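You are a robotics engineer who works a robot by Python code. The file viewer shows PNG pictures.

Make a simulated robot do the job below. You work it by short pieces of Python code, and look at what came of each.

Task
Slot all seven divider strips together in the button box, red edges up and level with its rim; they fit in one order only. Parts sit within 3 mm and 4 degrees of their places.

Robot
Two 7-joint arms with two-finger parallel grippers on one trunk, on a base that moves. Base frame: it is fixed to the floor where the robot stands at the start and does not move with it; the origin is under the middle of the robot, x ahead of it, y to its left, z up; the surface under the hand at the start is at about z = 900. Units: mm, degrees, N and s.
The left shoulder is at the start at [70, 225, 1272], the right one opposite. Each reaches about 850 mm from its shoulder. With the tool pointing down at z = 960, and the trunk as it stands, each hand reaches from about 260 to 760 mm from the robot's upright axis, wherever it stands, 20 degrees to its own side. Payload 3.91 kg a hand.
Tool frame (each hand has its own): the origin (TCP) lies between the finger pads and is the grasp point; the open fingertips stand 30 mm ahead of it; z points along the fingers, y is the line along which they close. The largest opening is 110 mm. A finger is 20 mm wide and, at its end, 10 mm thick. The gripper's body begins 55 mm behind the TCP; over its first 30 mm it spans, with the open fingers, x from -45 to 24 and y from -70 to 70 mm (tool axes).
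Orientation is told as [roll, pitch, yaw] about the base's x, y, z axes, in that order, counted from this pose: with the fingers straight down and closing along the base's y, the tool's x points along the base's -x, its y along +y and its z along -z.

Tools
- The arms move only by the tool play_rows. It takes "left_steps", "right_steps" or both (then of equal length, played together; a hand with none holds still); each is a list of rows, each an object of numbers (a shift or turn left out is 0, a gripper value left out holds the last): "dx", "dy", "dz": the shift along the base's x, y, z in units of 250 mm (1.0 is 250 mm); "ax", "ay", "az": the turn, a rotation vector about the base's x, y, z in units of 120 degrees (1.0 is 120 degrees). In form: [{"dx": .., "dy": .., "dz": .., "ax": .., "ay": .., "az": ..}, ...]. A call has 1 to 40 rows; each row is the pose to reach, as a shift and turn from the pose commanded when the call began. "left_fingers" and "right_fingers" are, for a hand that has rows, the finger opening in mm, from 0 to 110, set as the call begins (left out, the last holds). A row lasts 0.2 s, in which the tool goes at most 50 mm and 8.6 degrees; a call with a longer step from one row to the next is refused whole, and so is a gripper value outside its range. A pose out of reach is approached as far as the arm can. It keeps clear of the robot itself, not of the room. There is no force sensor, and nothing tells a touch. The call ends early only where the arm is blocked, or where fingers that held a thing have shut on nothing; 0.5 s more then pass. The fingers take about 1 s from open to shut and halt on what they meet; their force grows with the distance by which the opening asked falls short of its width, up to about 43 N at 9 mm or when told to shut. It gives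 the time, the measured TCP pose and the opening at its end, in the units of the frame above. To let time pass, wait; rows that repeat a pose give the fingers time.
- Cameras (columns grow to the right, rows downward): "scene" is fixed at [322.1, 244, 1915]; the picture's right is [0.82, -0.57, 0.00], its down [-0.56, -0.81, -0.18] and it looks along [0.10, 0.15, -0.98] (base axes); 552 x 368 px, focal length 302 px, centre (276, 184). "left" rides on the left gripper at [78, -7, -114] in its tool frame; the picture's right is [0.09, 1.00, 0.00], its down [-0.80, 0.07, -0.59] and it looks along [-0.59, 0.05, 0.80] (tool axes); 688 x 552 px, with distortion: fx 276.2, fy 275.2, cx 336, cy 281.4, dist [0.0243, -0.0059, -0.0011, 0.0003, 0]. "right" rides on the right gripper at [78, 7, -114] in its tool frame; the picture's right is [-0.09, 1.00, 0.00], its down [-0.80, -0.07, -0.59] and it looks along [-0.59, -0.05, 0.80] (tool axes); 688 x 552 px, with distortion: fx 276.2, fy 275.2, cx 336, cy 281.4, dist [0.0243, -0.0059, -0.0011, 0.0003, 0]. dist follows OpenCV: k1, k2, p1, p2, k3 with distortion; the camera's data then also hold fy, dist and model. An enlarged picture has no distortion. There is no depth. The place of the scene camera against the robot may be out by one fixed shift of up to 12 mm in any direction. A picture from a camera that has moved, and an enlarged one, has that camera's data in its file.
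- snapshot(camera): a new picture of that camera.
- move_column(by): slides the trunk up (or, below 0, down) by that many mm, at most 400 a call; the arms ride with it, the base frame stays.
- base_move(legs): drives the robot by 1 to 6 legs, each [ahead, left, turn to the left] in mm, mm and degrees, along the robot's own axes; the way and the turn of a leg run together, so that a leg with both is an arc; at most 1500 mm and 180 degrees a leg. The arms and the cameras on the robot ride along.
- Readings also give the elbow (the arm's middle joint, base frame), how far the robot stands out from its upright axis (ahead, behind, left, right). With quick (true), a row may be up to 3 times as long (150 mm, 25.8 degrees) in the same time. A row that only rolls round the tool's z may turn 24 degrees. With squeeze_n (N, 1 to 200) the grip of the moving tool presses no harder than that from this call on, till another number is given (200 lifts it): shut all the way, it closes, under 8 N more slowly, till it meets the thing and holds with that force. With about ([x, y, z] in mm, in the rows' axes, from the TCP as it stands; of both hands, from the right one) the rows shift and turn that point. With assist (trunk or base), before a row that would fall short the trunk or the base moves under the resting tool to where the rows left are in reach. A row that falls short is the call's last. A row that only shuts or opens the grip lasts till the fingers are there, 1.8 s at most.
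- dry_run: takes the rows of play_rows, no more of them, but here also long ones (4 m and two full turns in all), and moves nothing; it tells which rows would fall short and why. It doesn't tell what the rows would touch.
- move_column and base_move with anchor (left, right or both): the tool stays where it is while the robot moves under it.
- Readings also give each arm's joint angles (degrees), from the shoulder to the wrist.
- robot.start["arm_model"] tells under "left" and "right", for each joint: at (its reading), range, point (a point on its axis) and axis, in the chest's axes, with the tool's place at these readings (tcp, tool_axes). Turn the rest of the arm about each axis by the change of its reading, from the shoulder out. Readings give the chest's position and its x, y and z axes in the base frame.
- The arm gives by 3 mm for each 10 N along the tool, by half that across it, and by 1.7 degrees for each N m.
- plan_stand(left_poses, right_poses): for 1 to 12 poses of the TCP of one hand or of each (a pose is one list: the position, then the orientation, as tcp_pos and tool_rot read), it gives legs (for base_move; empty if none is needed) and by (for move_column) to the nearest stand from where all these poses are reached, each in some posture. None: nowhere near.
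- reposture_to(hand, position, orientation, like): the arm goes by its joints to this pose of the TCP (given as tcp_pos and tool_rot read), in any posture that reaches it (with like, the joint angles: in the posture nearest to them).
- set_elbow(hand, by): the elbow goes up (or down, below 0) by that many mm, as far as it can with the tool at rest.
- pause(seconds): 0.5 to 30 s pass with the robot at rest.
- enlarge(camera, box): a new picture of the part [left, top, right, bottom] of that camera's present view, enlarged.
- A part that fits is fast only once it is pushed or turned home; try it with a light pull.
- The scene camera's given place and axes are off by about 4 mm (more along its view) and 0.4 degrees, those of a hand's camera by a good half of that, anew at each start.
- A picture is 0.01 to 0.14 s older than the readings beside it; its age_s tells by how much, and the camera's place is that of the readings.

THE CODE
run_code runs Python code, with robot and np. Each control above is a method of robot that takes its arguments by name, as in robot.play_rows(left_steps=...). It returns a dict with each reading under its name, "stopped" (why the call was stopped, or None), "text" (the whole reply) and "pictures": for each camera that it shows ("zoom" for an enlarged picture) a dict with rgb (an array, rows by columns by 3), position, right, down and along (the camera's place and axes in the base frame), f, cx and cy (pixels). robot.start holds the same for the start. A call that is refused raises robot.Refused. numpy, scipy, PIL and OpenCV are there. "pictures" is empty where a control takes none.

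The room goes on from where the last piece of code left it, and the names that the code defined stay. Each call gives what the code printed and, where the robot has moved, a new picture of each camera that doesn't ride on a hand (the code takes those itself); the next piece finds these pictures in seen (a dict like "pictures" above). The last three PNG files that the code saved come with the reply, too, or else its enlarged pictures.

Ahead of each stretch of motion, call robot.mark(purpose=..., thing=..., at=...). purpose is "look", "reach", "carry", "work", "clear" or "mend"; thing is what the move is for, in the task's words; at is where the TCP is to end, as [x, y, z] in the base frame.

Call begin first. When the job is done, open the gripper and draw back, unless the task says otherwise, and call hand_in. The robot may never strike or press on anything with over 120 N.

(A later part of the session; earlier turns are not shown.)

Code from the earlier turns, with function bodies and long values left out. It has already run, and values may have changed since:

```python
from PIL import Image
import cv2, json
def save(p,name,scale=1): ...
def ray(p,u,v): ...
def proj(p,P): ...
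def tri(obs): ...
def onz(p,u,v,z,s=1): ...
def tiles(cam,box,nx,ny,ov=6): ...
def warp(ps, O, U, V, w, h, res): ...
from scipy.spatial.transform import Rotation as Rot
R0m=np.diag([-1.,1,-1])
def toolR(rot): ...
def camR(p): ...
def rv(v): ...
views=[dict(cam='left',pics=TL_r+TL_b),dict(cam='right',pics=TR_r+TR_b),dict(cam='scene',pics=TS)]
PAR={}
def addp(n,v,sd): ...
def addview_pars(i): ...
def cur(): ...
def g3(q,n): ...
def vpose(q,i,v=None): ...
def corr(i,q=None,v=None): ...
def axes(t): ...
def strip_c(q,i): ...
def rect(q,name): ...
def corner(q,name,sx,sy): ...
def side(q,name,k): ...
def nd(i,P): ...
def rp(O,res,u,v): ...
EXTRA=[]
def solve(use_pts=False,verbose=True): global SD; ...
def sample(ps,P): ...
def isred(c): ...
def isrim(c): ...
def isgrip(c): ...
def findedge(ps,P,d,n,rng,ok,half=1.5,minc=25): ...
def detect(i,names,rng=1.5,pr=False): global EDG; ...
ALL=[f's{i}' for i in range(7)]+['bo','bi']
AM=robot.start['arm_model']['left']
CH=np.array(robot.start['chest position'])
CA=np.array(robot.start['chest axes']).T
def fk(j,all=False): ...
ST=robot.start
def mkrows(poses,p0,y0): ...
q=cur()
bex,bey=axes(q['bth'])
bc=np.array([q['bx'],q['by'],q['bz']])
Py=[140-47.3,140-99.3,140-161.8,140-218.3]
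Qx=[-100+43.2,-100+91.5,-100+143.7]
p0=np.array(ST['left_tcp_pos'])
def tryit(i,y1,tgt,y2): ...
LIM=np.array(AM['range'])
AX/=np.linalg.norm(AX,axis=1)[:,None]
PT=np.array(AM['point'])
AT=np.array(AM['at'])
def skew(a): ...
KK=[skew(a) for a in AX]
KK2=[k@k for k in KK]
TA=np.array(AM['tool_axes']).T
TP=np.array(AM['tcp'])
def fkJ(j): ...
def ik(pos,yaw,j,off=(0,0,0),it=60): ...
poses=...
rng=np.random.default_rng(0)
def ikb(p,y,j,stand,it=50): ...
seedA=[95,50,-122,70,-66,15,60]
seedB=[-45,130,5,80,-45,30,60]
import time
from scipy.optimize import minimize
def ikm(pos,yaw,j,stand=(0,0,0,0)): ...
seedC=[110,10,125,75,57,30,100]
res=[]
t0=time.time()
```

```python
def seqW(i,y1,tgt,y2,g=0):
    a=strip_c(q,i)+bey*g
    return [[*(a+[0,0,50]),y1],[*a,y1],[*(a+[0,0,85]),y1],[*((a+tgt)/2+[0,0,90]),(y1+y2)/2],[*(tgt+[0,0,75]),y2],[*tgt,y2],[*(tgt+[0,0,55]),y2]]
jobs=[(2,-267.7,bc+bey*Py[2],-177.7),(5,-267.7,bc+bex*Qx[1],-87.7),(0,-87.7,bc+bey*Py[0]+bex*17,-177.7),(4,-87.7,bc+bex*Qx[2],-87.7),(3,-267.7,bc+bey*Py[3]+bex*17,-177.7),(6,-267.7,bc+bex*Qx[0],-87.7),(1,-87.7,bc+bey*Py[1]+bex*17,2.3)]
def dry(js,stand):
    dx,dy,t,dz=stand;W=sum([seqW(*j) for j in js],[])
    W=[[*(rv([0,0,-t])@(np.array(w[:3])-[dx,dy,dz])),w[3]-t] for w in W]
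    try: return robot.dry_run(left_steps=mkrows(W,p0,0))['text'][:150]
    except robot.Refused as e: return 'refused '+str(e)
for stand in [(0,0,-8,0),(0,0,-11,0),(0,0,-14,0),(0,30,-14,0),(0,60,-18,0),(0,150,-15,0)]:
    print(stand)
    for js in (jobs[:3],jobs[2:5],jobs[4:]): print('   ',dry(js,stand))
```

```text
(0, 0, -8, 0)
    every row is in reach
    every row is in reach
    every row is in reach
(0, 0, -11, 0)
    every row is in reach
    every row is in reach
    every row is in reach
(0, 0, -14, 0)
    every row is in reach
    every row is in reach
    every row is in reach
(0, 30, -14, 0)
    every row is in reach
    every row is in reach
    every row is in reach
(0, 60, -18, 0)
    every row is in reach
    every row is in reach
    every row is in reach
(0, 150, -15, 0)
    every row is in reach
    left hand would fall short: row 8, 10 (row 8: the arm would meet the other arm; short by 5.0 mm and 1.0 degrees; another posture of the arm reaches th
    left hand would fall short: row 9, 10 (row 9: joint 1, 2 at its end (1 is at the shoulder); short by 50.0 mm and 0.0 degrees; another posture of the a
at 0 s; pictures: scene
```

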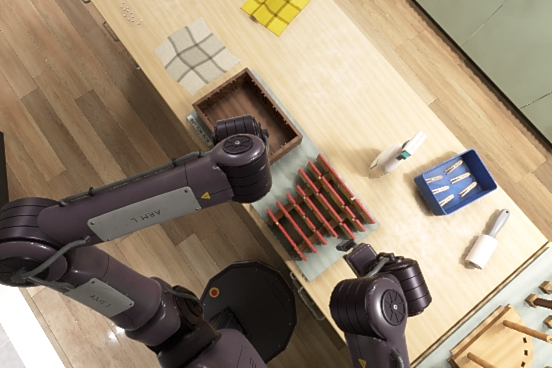

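```python
q=cur();ex,ey=axes(q['rth'])
g=strip_c(q,2)-ey*12
robot.mark(purpose='reach',thing='divider strip with three top slots',at=[float(v) for v in g])
r=robot.base_move(legs=[[0,0,-11]]);print(r['text'])
LAST=r
def rd(r): return np.array(r['left_tcp_pos'],float),toolR(r['left_tool_rot'])
CMD=dict(p=rd(r)[0],R=rd(r)[1],yaw=r['left_tool_rot'][2])
LOG=[]
def play(P,Y,fingers=None,tilt=(0,0),**kw):
    """P: list of positions, Y: unwrapped yaws"""
    global LAST
    rows=[];n=len(P)
    E0=Rot.from_matrix(CMD['R']@toolR([0,0,CMD['yaw']]).T).as_rotvec(degrees=True)
    big=max(abs(np.array(Y)-CMD['yaw']))>150 or tilt is None
    for k,(p,y) in enumerate(zip(P,Y)):
        d=(np.array(p)-CMD['p'])/250
        if big: a=np.array([0,0,y-CMD['yaw']]);R=rv(a)@CMD['R']
        else:
            w=min(1,(k+1)/min(n,2));R=rv(E0*(1-w)+w*np.array([*tilt,0]))@toolR([0,0,y]);a=Rot.from_matrix(R@CMD['R'].T).as_rotvec(degrees=True)
        rows.append(dict(dx=float(d[0]),dy=float(d[1]),dz=float(d[2]),ax=float(a[0]/120),ay=float(a[1]/120),az=float(a[2]/120)))
    t=robot.dry_run(left_steps=rows)['text']
    if not t.startswith('every row'): raise RuntimeError(t)
    if fingers is not None: kw['left_fingers']=fingers
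    r=robot.play_rows(left_steps=rows,**kw);LAST=r
    CMD.update(p=np.array(P[-1],float),R=R,yaw=Y[-1])
    p,Rm=rd(r);er=Rot.from_matrix(Rm@R.T).as_rotvec(degrees=True)
    LOG.append((dict(CMD),r))
    print('t',r['t'],'stopped',r['stopped'],'pos',p,'rot',r['left_tool_rot'],'err',p-CMD['p'],er,'open',r['left_opening'],'j',r['left_joint angles'],'chest',r['chest position'],'base',r['robot x, y, heading'])
    return r
def path(W,y1,yspan=(0,1),blend=25,vmax=42,wmax=8.2,nmin=2):
    """rounded polyline from the commanded pose through W; yaw turns within the share yspan of the length"""
    W=[CMD['p']]+[np.array(w,float) for w in W];pts=[W[0]]
    for a,b,c in zip(W[:-2],W[1:-1],W[2:]):
        la,lc=np.linalg.norm(b-a),np.linalg.norm(c-b);A=b+(a-b)/la*min(blend,la/2);C=b+(c-b)/lc*min(blend,lc/2)
        pts+=[(1-t)**2*A+2*t*(1-t)*b+t*t*C for t in np.linspace(0,1,15)]
    pts=np.array(pts+[W[-1]]);s=np.r_[0,np.cumsum(np.linalg.norm(np.diff(pts,axis=0),axis=1)+1e-9)]
    ss=np.linspace(0,s[-1],800);pp=np.stack([np.interp(ss,s,pts[:,k]) for k in range(3)],1)
    a,b=yspan
    if b<=0: a,b=a/s[-1],1+b/s[-1]
    yy=CMD['yaw']+(y1-CMD['yaw'])*np.clip((ss/s[-1]-a)/(b-a),0,1)
    c=np.r_[0,np.cumsum(np.maximum(np.diff(ss)/vmax,abs(np.diff(yy))/wmax))]
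    n=nmin
    while True:
        v=np.minimum(1,np.minimum(np.arange(n)+.8,n-np.arange(n)-.2)/2.2)
        if v.sum()>=c[-1]: break
        n+=1
    u=np.cumsum(v)/v.sum()*c[-1]
    return [np.array([np.interp(x,c,pp[:,k]) for k in range(3)]) for x in u],[float(np.interp(x,c,yy)) for x in u]
```

```text
t: 1.6
left_tcp_pos: [438.2, 315.1, 1267.5]
left_tool_rot: [-0.1, 0.2, -11.2]
left_opening: 109.6
left_joint angles: [5.6, 141.1, 8.1, 108.0, -83.9, 52.5, 112.2]
left_elbow: [144.0, 389.5, 1507.7]
right_tcp_pos: [445.4, -4.3, 1273.5]
right_tool_rot: [0.0, 0.1, -11.2]
right_opening: 109.8
right_joint angles: [143.0, -9.0, -111.1, 70.8, -83.8, 58.7, 162.7]
right_elbow: [216.4, -205.2, 1501.6]
trunk travel left (down, up): [-767.0, 173.0]
robot x, y, heading: [-0.4, -1.2, -11.2]
stands out: [486.0, 265.0, 489.0, 286.0]
chest position: [5.4, 0.4, 1271.8]
chest axes: [[0.981, -0.1939, -0.0036], [0.1939, 0.981, -0.0013], [0.0038, 0.0006, 1.0]]
at 2 s; pictures: scene
```

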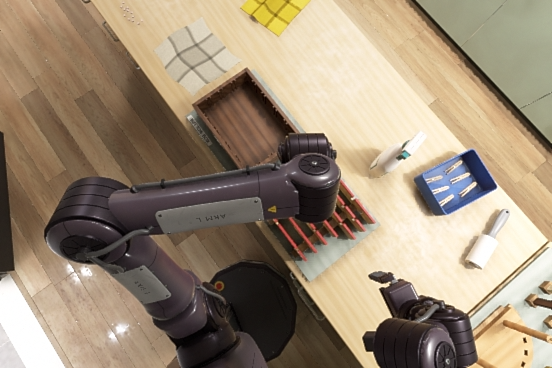

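```python
import glob,os
def roi_pts(names):
    q=cur();P=[]
    for n in names:
        for k in range(4):
            c,d,_,l=side(q,n,k);P+=[c+d*t for t in np.linspace(-l,l,12)]
    return np.array(P)
def grab(cam,P,tw=150,th=120,vmax=335):
    p=robot.snapshot(camera=cam)['pictures'][cam];H,W=p['rgb'].shape[:2]
    if cam=='scene': vmax=H;tw,th=80,50
    P=P[(P-p['position'])@p['along']>20];uv=proj(dict(p,dist=None),P)
    uv=uv[(uv[:,0]>-40)&(uv[:,0]<W+40)&(uv[:,1]>-40)&(uv[:,1]<vmax+20)]
    b=[max(0,uv[:,0].min()-6),max(0,uv[:,1].min()-6),min(W,uv[:,0].max()+6),min(vmax,uv[:,1].max()+6)]
    ps=tiles(cam,b,int(np.ceil((b[2]-b[0])/tw)),int(np.ceil((b[3]-b[1])/th)))
    return dict(cam=cam,pics=ps,full=p,read=LAST,cmd=dict(CMD))
def addview(v):
    views.append(v);i=len(views)-1;addview_pars(i);return i
for i in (0,1):
    for k in (0,1): PAR[f'v{i}t{k}'][2]=1.5
    PAR[f'v{i}r2'][2]=.2
new=[addview(grab('left',roi_pts(ALL))),addview(grab('right',roi_pts(ALL),110,90)),addview(grab('scene',roi_pts(['bo'])))]
def top(i,z=None,O=(650,790),w=720,h=320,res=.5,draw=True,v=None):
    q=cur();z=z or q['rz'];im=warp(corr(i,v=v),[*O,z],[0,-1,0],[-1,0,0],w,h,res);o,_=vpose(q,i,v)
    if draw:
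        for n in ALL:
            C=[corner(q,n,*s) for s in [(1,1),(1,-1),(-1,-1),(-1,1)]];C=np.array([o+(c-o)*(z-o[2])/(c[2]-o[2]) for c in C])
            cv2.polylines(im,[np.round(np.stack([(O[1]-C[:,1]),(O[0]-C[:,0])],1)/res*16).astype(np.int32)],True,(0,255,0),1,cv2.LINE_AA,4)
    return im
for i,n in zip(new,'abc'): Image.fromarray(top(i)).save(n+'.png')
```

```text
at 2 s; pictures: a.png, b.png, c.png
```

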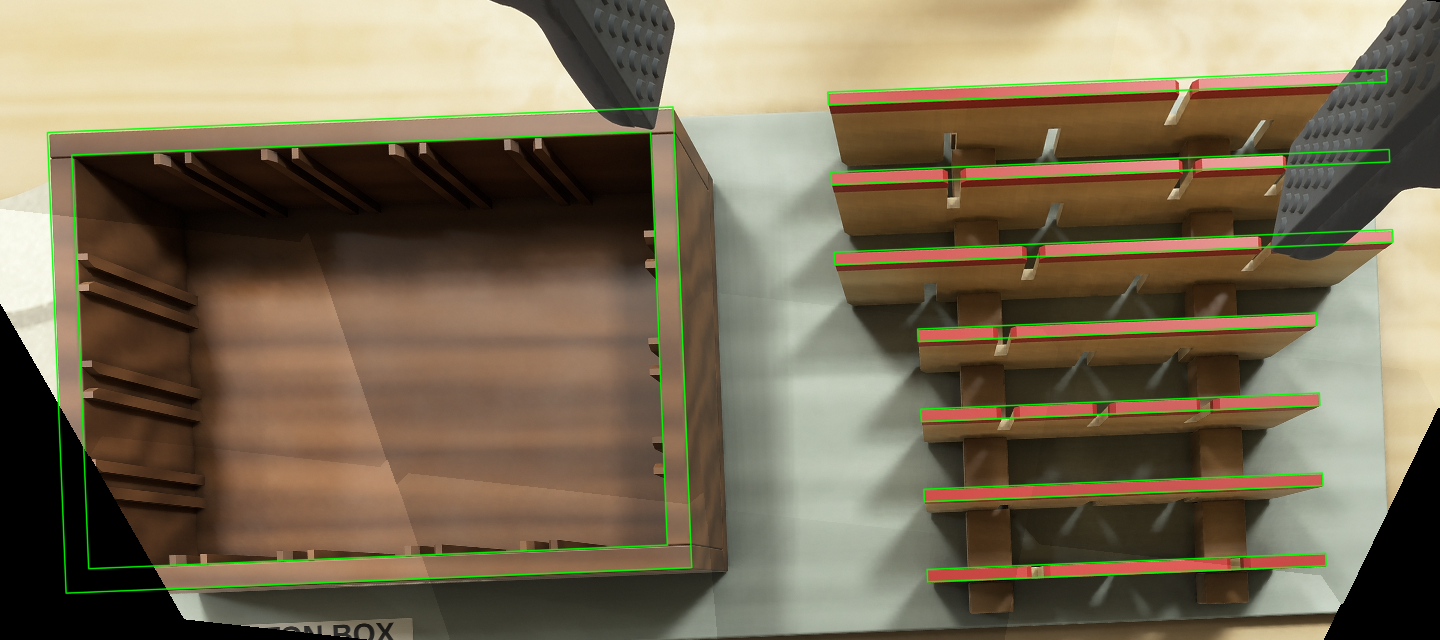

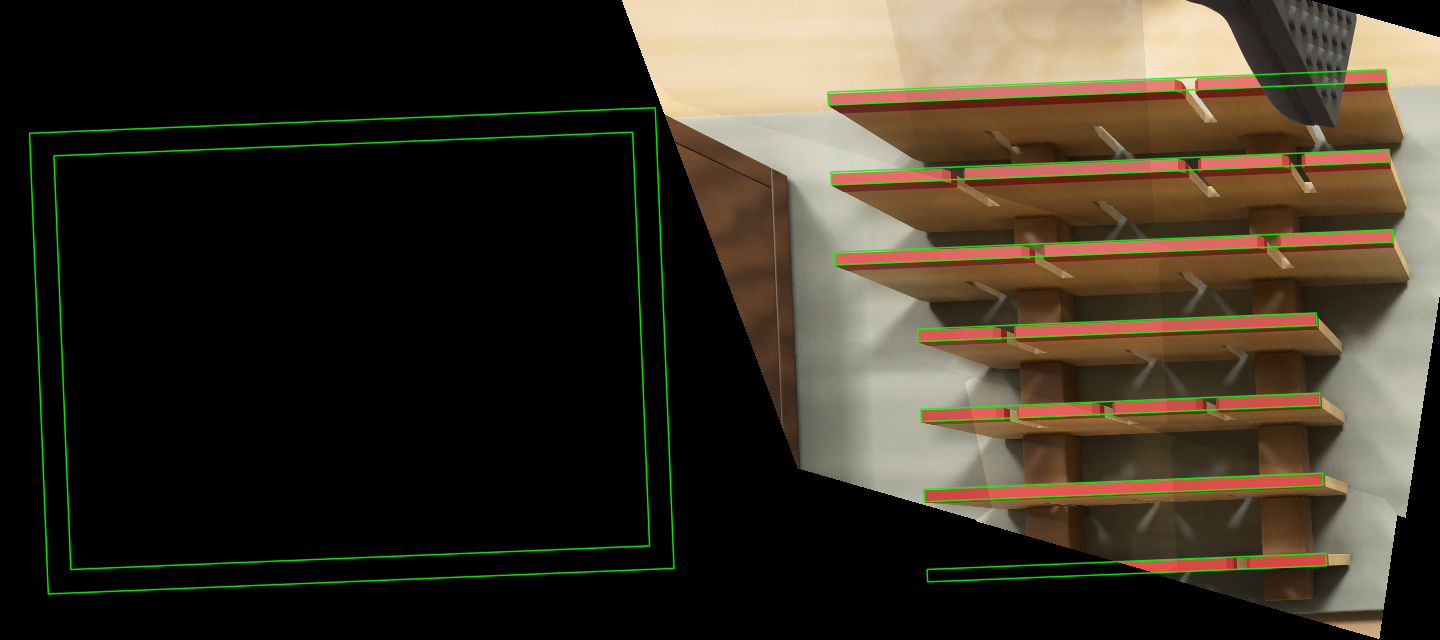

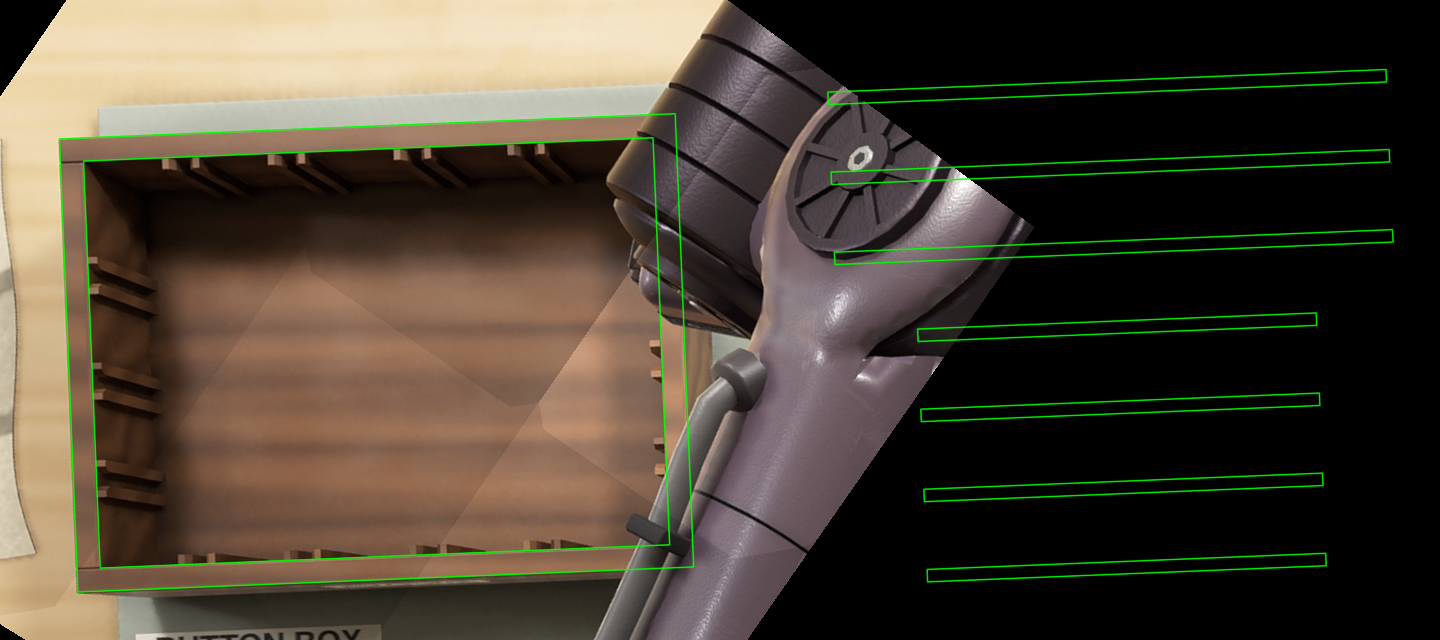

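```python
for i in new: detect(i,ALL,1.5)
solve()
q=cur();ex,ey=axes(q['rth'])
g=strip_c(q,2)-ey*12
CMD['R']=toolR([0,0,CMD['yaw']])
P,Y=path([g+[0,0,55]],q['rth']-270)
print(len(P))
r=play(P,Y,fingers=24)
i=addview(grab('left',roi_pts(ALL),180,140))
save(views[i]['full'],'a.png',1.5);Image.fromarray(top(i)).save('b.png')
```

```text
cost 101.0 n 2127
rx=366.48(2.05) ry=225.84(1.65) rz=971.87(3.55) rth=2.40(0.14) sp=40.13(0.21) Ls=199.65(1.02) Ll=279.65(1.42) T=6.21(0.04) bx=471.59(2.45) by=597.11(2.73) bz=983.42(3.52) bth=2.42(0.14) W=201.44(1.03) L=281.81(1.46) wt=11.43(0.07) leftt0=-2.17(1.79) leftr0=0.04(0.07) leftt1=0.47(1.47) leftr1=0.10(0.10) leftt2=-6.22(2.92) leftr2=0.14(0.12) rightt0=2.00(1.73) rightr0=-0.14(0.07) rightt1=-1.14(1.49) rightr1=-0.11(0.10) rightt2=1.72(2.94) rightr2=-0.06(0.12) scenet0=2.98(2.27) scener0=-0.22(0.09) scenet1=2.22(2.07) scener1=0.69(0.10) scenet2=3.85(3.35) scener2=-0.25(0.15)
33
t 9.3 stopped None pos [ 443.9  217.  1028.8] rot [-0.2, 0.2, 92.4] err [-3.3 -0.1  1.9] [-0.2 -0.2  0. ] open 24.5 j [-27.7, 134.1, 15.4, 125.3, -51.3, 19.7, -107.1] chest [4.6, 2.7, 1271.7] base [-0.4, -1.2, -11.2]
at 9 s; pictures: scene, a.png, b.png
```

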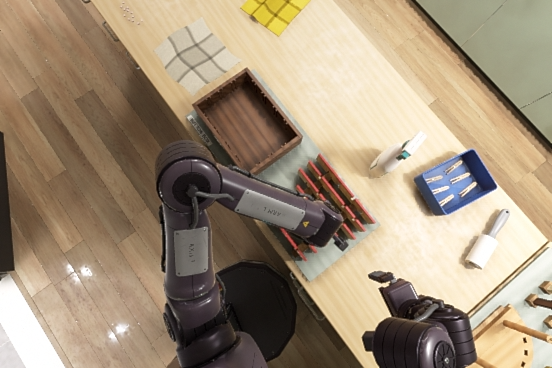

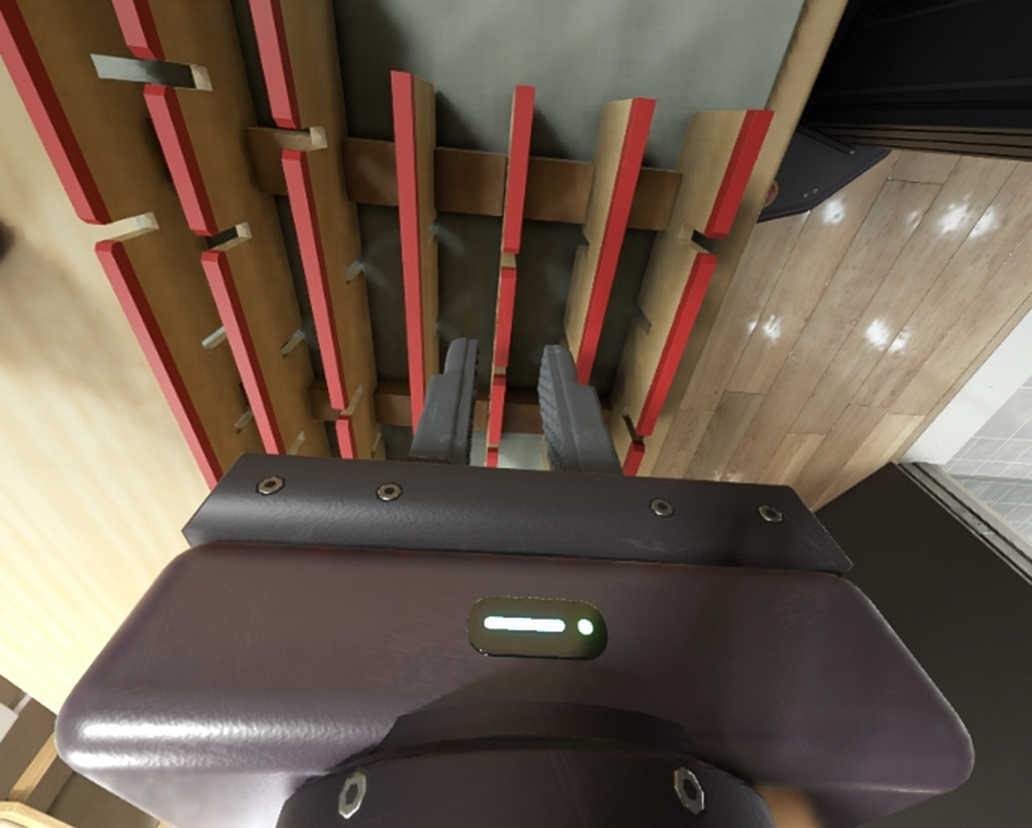

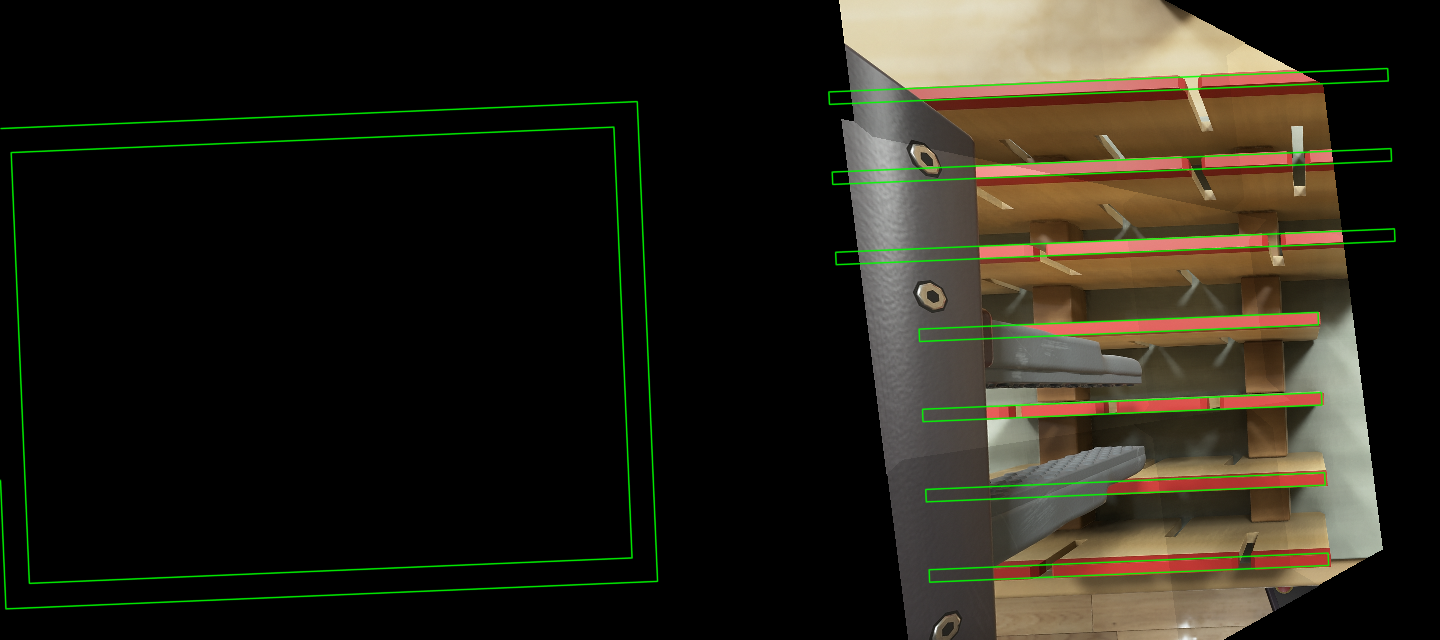

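```python
detect(6,ALL[:7],1.8,True);solve();detect(6,ALL[:7],1.0,True);solve()
q=cur()
for i in range(len(views)): print(i,np.round(g3(q,f'v{i}t'),2).tolist(),np.round(g3(q,f'v{i}r'),2).tolist())
def toolpose(v):
    # tool pose that belongs to the picture's given camera pose
    p=v['pics'][0];Rt=camR(p)@MR.T;return np.array(p['position'])-Rt@MT,Rt
views[0]['read']=ST
Ms=[(rd(views[i]['read'])[1].T@(views[i]['pics'][0]['position']-rd(views[i]['read'])[0]),rd(views[i]['read'])[1].T@camR(views[i]['pics'][0])) for i in (0,3,6)]
print([m[0].round(2).tolist() for m in Ms])
MT=np.mean([m[0] for m in Ms],0);MR=Rot.from_matrix([m[1] for m in Ms]).mean().as_matrix()
def intool(ps):
    q=cur();o=MT+MR@g3(q,'leftt');R=MR@rv(g3(q,'leftr'))
    return [dict(p,position=o,right=R[:,0],down=R[:,1],along=R[:,2]) for p in ps]
print('cam in tool',intool(views[0]['pics'])[0]['position'])
def grid(im,res,step=5,x0=0,y0=0):
    im=im.copy();o=im.copy()
    for u in np.arange(x0,im.shape[1]*res,step): cv2.line(o,(int(round(u/res)),0),(int(round(u/res)),im.shape[0]),(0,255,0),1)
    for u in np.arange(y0,im.shape[0]*res,step): cv2.line(o,(0,int(round(u/res))),(im.shape[1],int(round(u/res))),(0,255,0),1)
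    return cv2.addWeighted(im,.7,o,.3,0)
ims=[grid(warp(intool(views[i]['pics']),[20,-70,30],[0,1,0],[-1,0,0],140,40,.1),.1,10) for i in (0,6)]
Image.fromarray(np.vstack(ims)).save('a.png')
pR=robot.snapshot(camera='right')['pictures']['right'];uv=proj(pR,rd(LAST)[0])[0];print(uv)
zr=robot.enlarge(camera='right',box=[int(uv[0]-55),int(uv[1]-45),min(688,int(uv[0]+55)),int(uv[1]+45)])['pictures']['zoom']
pc=corr(4,v=dict(cam='right',pics=[zr]))[0];im=np.array(zr['rgb']).astype(np.uint8).copy();tp,tR=rd(LAST)
for y in (-12.25,12.25):
    C=np.array([tp+tR@[x,y,z] for x,z in [(10,0),(10,30),(-10,30),(-10,0)]])
    cv2.polylines(im,[np.round(proj(pc,C)*16).astype(np.int32)],True,(0,255,0),1,cv2.LINE_AA,4)
save(dict(rgb=im),'b.png',1.6)
```

```text
s0.0:11:-0.57 s0.1:13:0.72 s0.3:1:1.25 s1.0:9:1.19 s1.1:10:0.52 s1.3:1:1.21 s2.0:11:0.56 s2.1:14:0.27 s2.3:1:1.10 s3.0:14:0.09 s3.1:12:-0.13 s3.3:1:1.07 s4.0:14:0.35 s4.1:15:-0.37 s5.0:15:0.62 s5.1:15:-0.63 s6.0:17:0.88 s6.1:18:-0.93 
cost 182.3 n 2325
rx=367.44(0.41) ry=225.57(0.46) rz=973.09(2.13) rth=2.42(0.14) sp=39.97(0.08) Ls=198.84(0.34) Ll=278.53(0.48) T=6.22(0.03) bx=472.05(0.86) by=595.32(0.61) bz=984.57(2.14) bth=2.43(0.14) W=200.62(0.35) L=280.59(0.50) wt=11.39(0.04) leftt0=-2.63(0.45) leftr0=0.01(0.06) leftt1=0.85(1.27) leftr1=0.06(0.09) leftt2=-5.23(1.69) leftr2=0.16(0.12) rightt0=2.81(0.73) rightr0=-0.14(0.07) rightt1=-0.79(1.32) rightr1=-0.12(0.10) rightt2=2.48(1.81) rightr2=-0.07(0.12) scenet0=3.61(1.37) scener0=-0.22(0.09) scenet1=2.23(1.28) scener1=0.72(0.10) scenet2=6.51(2.29) scener2=-0.27(0.14)
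s0.0:10:-0.08 s0.1:14:0.15 s0.3:1:-0.01 s1.1:10:0.29 s1.3:1:0.01 s2.0:12:0.52 s2.1:14:0.23 s2.3:1:-0.02 s3.0:14:-0.15 s3.1:12:0.06 s3.3:1:0.02 s4.0:15:-0.11 s4.1:15:0.04 s5.0:15:-0.07 s5.1:15:-0.01 s6.0:17:0.03 s6.1:18:-0.13 
cost 125.0 n 2318
rx=367.38(0.41) ry=225.57(0.46) rz=973.35(2.13) rth=2.41(0.14) sp=39.96(0.08) Ls=198.77(0.34) Ll=278.45(0.49) T=6.20(0.03) bx=472.00(0.85) by=595.18(0.62) bz=984.83(2.14) bth=2.43(0.14) W=200.55(0.36) L=280.49(0.50) wt=11.38(0.04) leftt0=-2.68(0.45) leftr0=-0.02(0.06) leftt1=0.78(1.27) leftr1=0.07(0.09) leftt2=-5.36(1.69) leftr2=0.15(0.11) rightt0=2.83(0.73) rightr0=-0.14(0.07) rightt1=-0.81(1.32) rightr1=-0.12(0.10) rightt2=2.32(1.80) rightr2=-0.06(0.12) scenet0=3.45(1.37) scener0=-0.22(0.09) scenet1=2.30(1.28) scener1=0.73(0.10) scenet2=6.56(2.29) scener2=-0.26(0.14)
0 [-0.15, -0.59, -0.2] [0.01, 0.06, 0.0]
1 [1.35, -1.76, -0.09] [0.03, 0.06, 0.16]
2 [-0.0, 0.01, -0.03] [-0.01, -0.0, -0.01]
3 [-0.01, -0.04, 0.33] [0.01, -0.0, 0.03]
4 [-0.03, 0.12, 0.06] [-0.06, -0.07, -0.02]
5 [0.0, -0.01, 0.01] [-0.01, -0.01, 0.02]
6 [-0.01, 0.01, -0.07] [0.06, -0.01, -0.04]
[[77.91, -7.36, -113.95], [76.64, -6.94, -114.02], [77.66, -7.57, -113.3]]
cam in tool [  79.7  -10.2 -118.5]
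[536.4  91.9]
at 9 s; pictures: a.png, b.png
```

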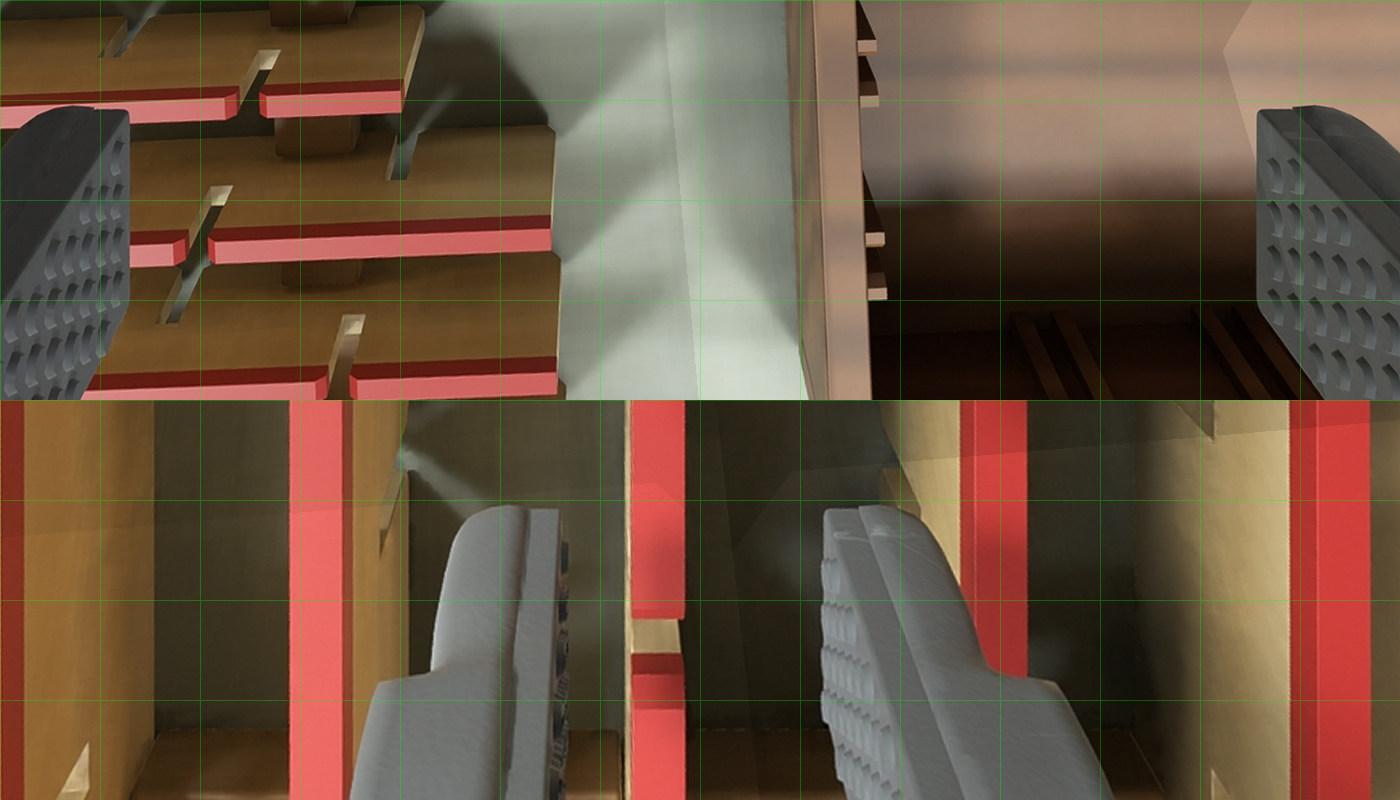

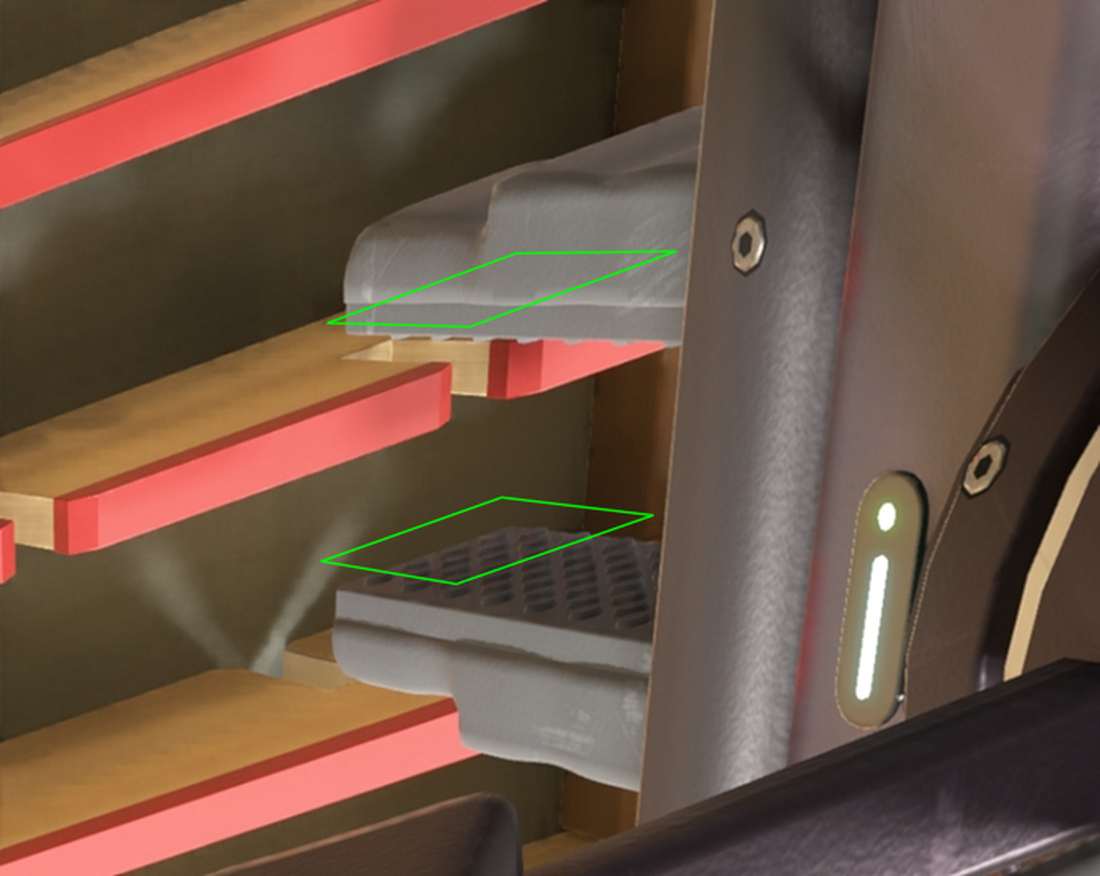

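```python
_p=intool(views[0]['pics'])[0];FD=camR(_p).T@(np.array([-.5,-.78,30])-_p['position'])
def fing(q):
    o=MT+MR@g3(q,'leftt');d=MR@rv(g3(q,'leftr'))@FD;P=o+d*(30-o[2])/d[2];return np.array([P[0]/.8,P[1]/.15])
EXTRA[:]=[fing]
def addview_pars(i):
    for k in range(3): addp(f'v{i}t{k}',0,.6);addp(f'v{i}r{k}',0,.1)
for i in (3,4,6):
    for k in range(3): PAR[f'v{i}t{k}'][2]=.6;PAR[f'v{i}r{k}'][2]=.1
solve()
def meas(i,v=None):
    q=cur();o,R=vpose(q,i,v);Rt=R@(MR@rv(g3(q,'leftr'))).T;return o-Rt@(MT+MR@g3(q,'leftt')),Rt
def rotof(R): return np.round(Rot.from_matrix(R@R0m.T).as_euler('xyz',degrees=True),2).tolist()
mp,mR=meas(6);print(mp,rotof(mR))
q=cur();ex,ey=axes(q['rth']);g=strip_c(q,2)-ey*12-[0,0,2];print(g,g-mp)
robot.mark(purpose='reach',thing='divider strip with three top slots',at=[float(v) for v in g])
er=Rot.from_matrix(mR@toolR([0,0,q['rth']+90]).T).as_rotvec(degrees=True);print(er.round(2).tolist())
d=g-mp
P,Y=path([CMD['p']+[d[0],d[1],-22],CMD['p']+d],CMD['yaw']-er[2],vmax=22)
r=play(P,Y,tilt=(-er[0],-er[1]))
i=addview(grab('left',roi_pts(ALL),200,170))
detect(i,ALL[:7],1.5,True);solve()
mp,mR=meas(i);q=cur();print(mp,rotof(mR),strip_c(q,2)-ey*12-mp)
save(views[i]['full'],'a.png',1.5)
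```

```text
cost 123.4 n 2320
rx=366.81(0.57) ry=225.83(0.58) rz=972.93(1.56) rth=2.37(0.14) sp=40.02(0.10) Ls=199.06(0.49) Ll=278.84(0.68) T=6.21(0.03) bx=471.79(0.98) by=595.89(0.93) bz=984.47(1.56) bth=2.39(0.14) W=200.82(0.50) L=280.87(0.70) wt=11.40(0.05) leftt0=-1.91(0.29) leftr0=0.00(0.06) leftt1=0.61(0.73) leftr1=0.06(0.09) leftt2=-5.49(1.41) leftr2=0.17(0.12) rightt0=2.40(1.02) rightr0=-0.11(0.08) rightt1=-1.13(1.14) rightr1=-0.11(0.10) rightt2=1.90(1.43) rightr2=-0.04(0.12) scenet0=2.84(1.40) scener0=-0.23(0.09) scenet1=2.09(1.29) scener1=0.73(0.10) scenet2=5.63(2.25) scener2=-0.23(0.14)
[ 444.5  217.1 1028.1] [-0.19, 0.2, 92.33]
[447.3 217.1 970.9] [  2.8   0.  -57.1]
[-0.19, -0.2, -0.04]
t 10.7 stopped None pos [448.5 216.6 970.3] rot [0.4, 0.0, 92.2] err [-1.5 -0.6  0.6] [-0.2  0.2 -0.2] open 24.5 j [-40.9, 132.7, 18.4, 121.6, -48.6, 11.8, -108.2] chest [5.4, 1.9, 1272.3] base [-0.4, -1.2, -11.2]
s0.0:4:-0.39 s0.1:5:0.54 s1.0:7:-0.06 s1.1:10:0.17 s1.3:1:-0.39 s2.0:7:0.74 s2.1:9:-0.26 s2.3:1:-0.50 s3.0:11:0.88 s3.1:11:-0.88 s3.3:1:-0.53 s4.0:6:1.36 s4.1:10:-1.38 
cost 130.6 n 2409
rx=367.17(0.46) ry=226.11(0.55) rz=973.58(1.44) rth=2.40(0.13) sp=39.92(0.09) Ls=198.59(0.39) Ll=278.18(0.55) T=6.20(0.02) bx=471.74(0.93) by=595.33(0.79) bz=985.08(1.45) bth=2.42(0.14) W=200.35(0.41) L=280.19(0.57) wt=11.37(0.04) leftt0=-1.89(0.28) leftr0=-0.01(0.06) leftt1=0.55(0.72) leftr1=0.06(0.09) leftt2=-5.07(1.32) leftr2=0.17(0.12) rightt0=3.18(0.96) rightr0=-0.11(0.08) rightt1=-1.15(1.14) rightr1=-0.10(0.10) rightt2=2.29(1.35) rightr2=-0.06(0.12) scenet0=2.96(1.37) scener0=-0.23(0.09) scenet1=1.97(1.28) scener1=0.73(0.10) scenet2=7.27(2.02) scener2=-0.26(0.14)
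[447.1 217.5 970.8] [0.33, -0.03, 92.4] [ 0.4 -0.   2.8]
at 11 s; pictures: scene, a.png
```

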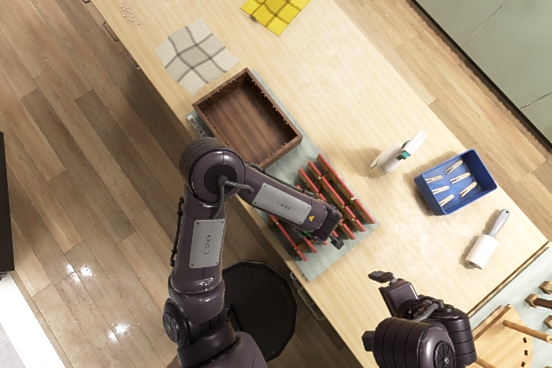

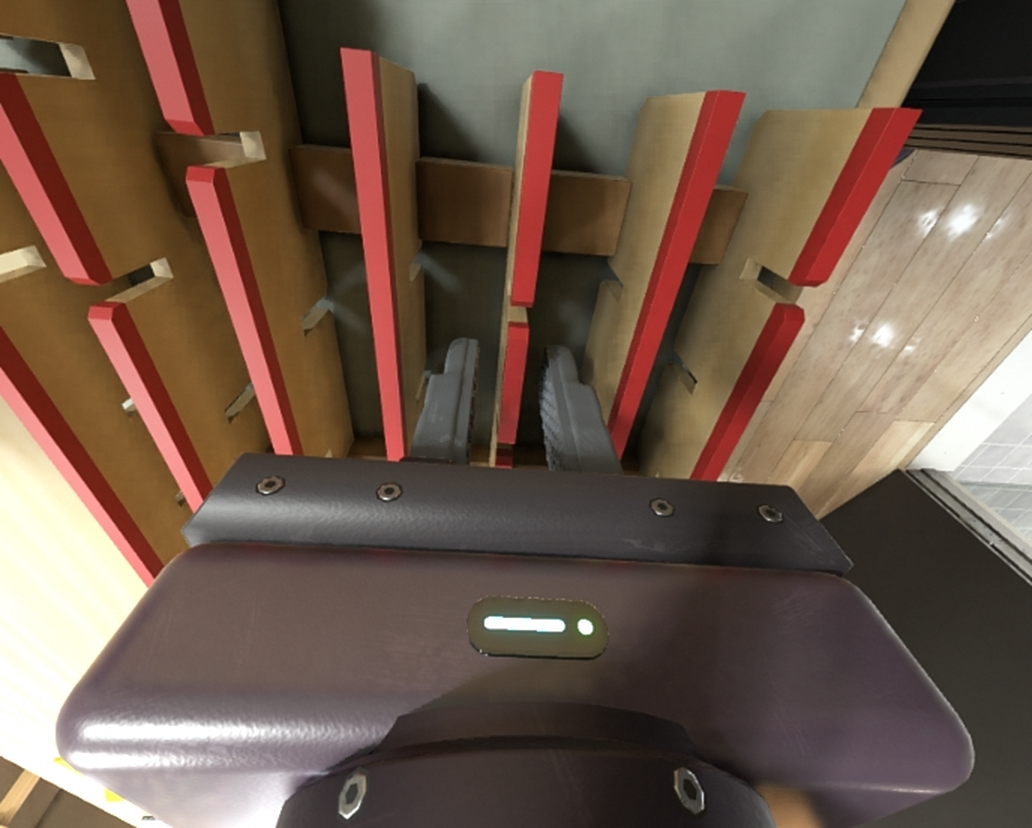

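```python
r=play([CMD['p']],[CMD['yaw']],fingers=0,tilt=None)
i=addview(grab('left',roi_pts(ALL),200,170))
INRACK=['s0','s1','s3','s4','s5','s6']
detect(i,INRACK,1.8,True);solve()
mp,mR=meas(i);q=cur();print(mp,rotof(mR),'strip centre in tool',mR.T@(strip_c(q,2)-mp))
def heldpics(): return tiles('left',[290,0,420,320],1,3)
def heldim(ps,z): return grid(warp(intool(ps),[110,-15,z],[-1,0,0],[0,1,0],145,30,.1),.1,5)
HP=heldpics();zt=(mR.T@(strip_c(q,2)-mp))[2]
Image.fromarray(np.vstack([heldim(views[7]['pics'],zt),heldim(HP,zt)])).save('a.png')
# guide positions in the box frame
def boxim(i,z=None,res=.22,v=None):
    q=cur();c,ex,ey,a,b=rect(q,'bi');c=c.copy();c[2]=z or c[2]
    return warp(corr(i,v=v),c+ex*120+ey*160,-ey,-ex,320,240,res)
Image.fromarray(grid(boxim(5,res=.2),.2,10)).save('b.png')
Image.fromarray(grid(boxim(3,res=.2),.2,10)).save('c.png')
```

```text
t 11.7 stopped None pos [448.5 216.9 970.6] rot [0.4, 0.0, 92.2] err [-1.5 -0.3  0.9] [-0.2  0.2 -0.2] open 5.1 j [-40.8, 132.6, 18.3, 121.5, -48.6, 11.9, -108.4] chest [5.3, 1.8, 1272.3] base [-0.4, -1.2, -11.2]
s0.0:4:-0.47 s0.1:7:0.59 s0.3:1:-0.13 s1.0:10:-0.39 s1.1:11:0.44 s1.3:1:-0.22 s3.0:11:0.03 s3.1:11:-0.09 s3.3:1:-0.33 s4.0:10:0.27 s4.1:10:-0.31 s5.0:11:0.47 s5.1:12:-0.52 s6.0:6:0.72 s6.1:7:-0.76 
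cost 132.4 n 2528
rx=367.19(0.40) ry=226.17(0.53) rz=973.92(1.39) rth=2.41(0.13) sp=39.89(0.08) Ls=198.42(0.34) Ll=277.96(0.48) T=6.20(0.02) bx=471.63(0.91) by=595.10(0.70) bz=985.41(1.40) bth=2.43(0.13) W=200.18(0.35) L=279.96(0.49) wt=11.36(0.04) leftt0=-1.90(0.28) leftr0=-0.02(0.05) leftt1=0.53(0.72) leftr1=0.06(0.09) leftt2=-5.06(1.27) leftr2=0.18(0.11) rightt0=3.39(0.93) rightr0=-0.12(0.08) rightt1=-1.18(1.14) rightr1=-0.10(0.10) rightt2=2.27(1.31) rightr2=-0.07(0.12) scenet0=2.93(1.36) scener0=-0.22(0.09) scenet1=2.03(1.27) scener1=0.74(0.10) scenet2=7.71(1.90) scener2=-0.26(0.14)
[447.3 218.  971.3] [0.38, 0.03, 92.4] strip centre in tool [-11.5  -0.1  -2.7]
at 12 s; pictures: scene, a.png, b.png, c.png
```

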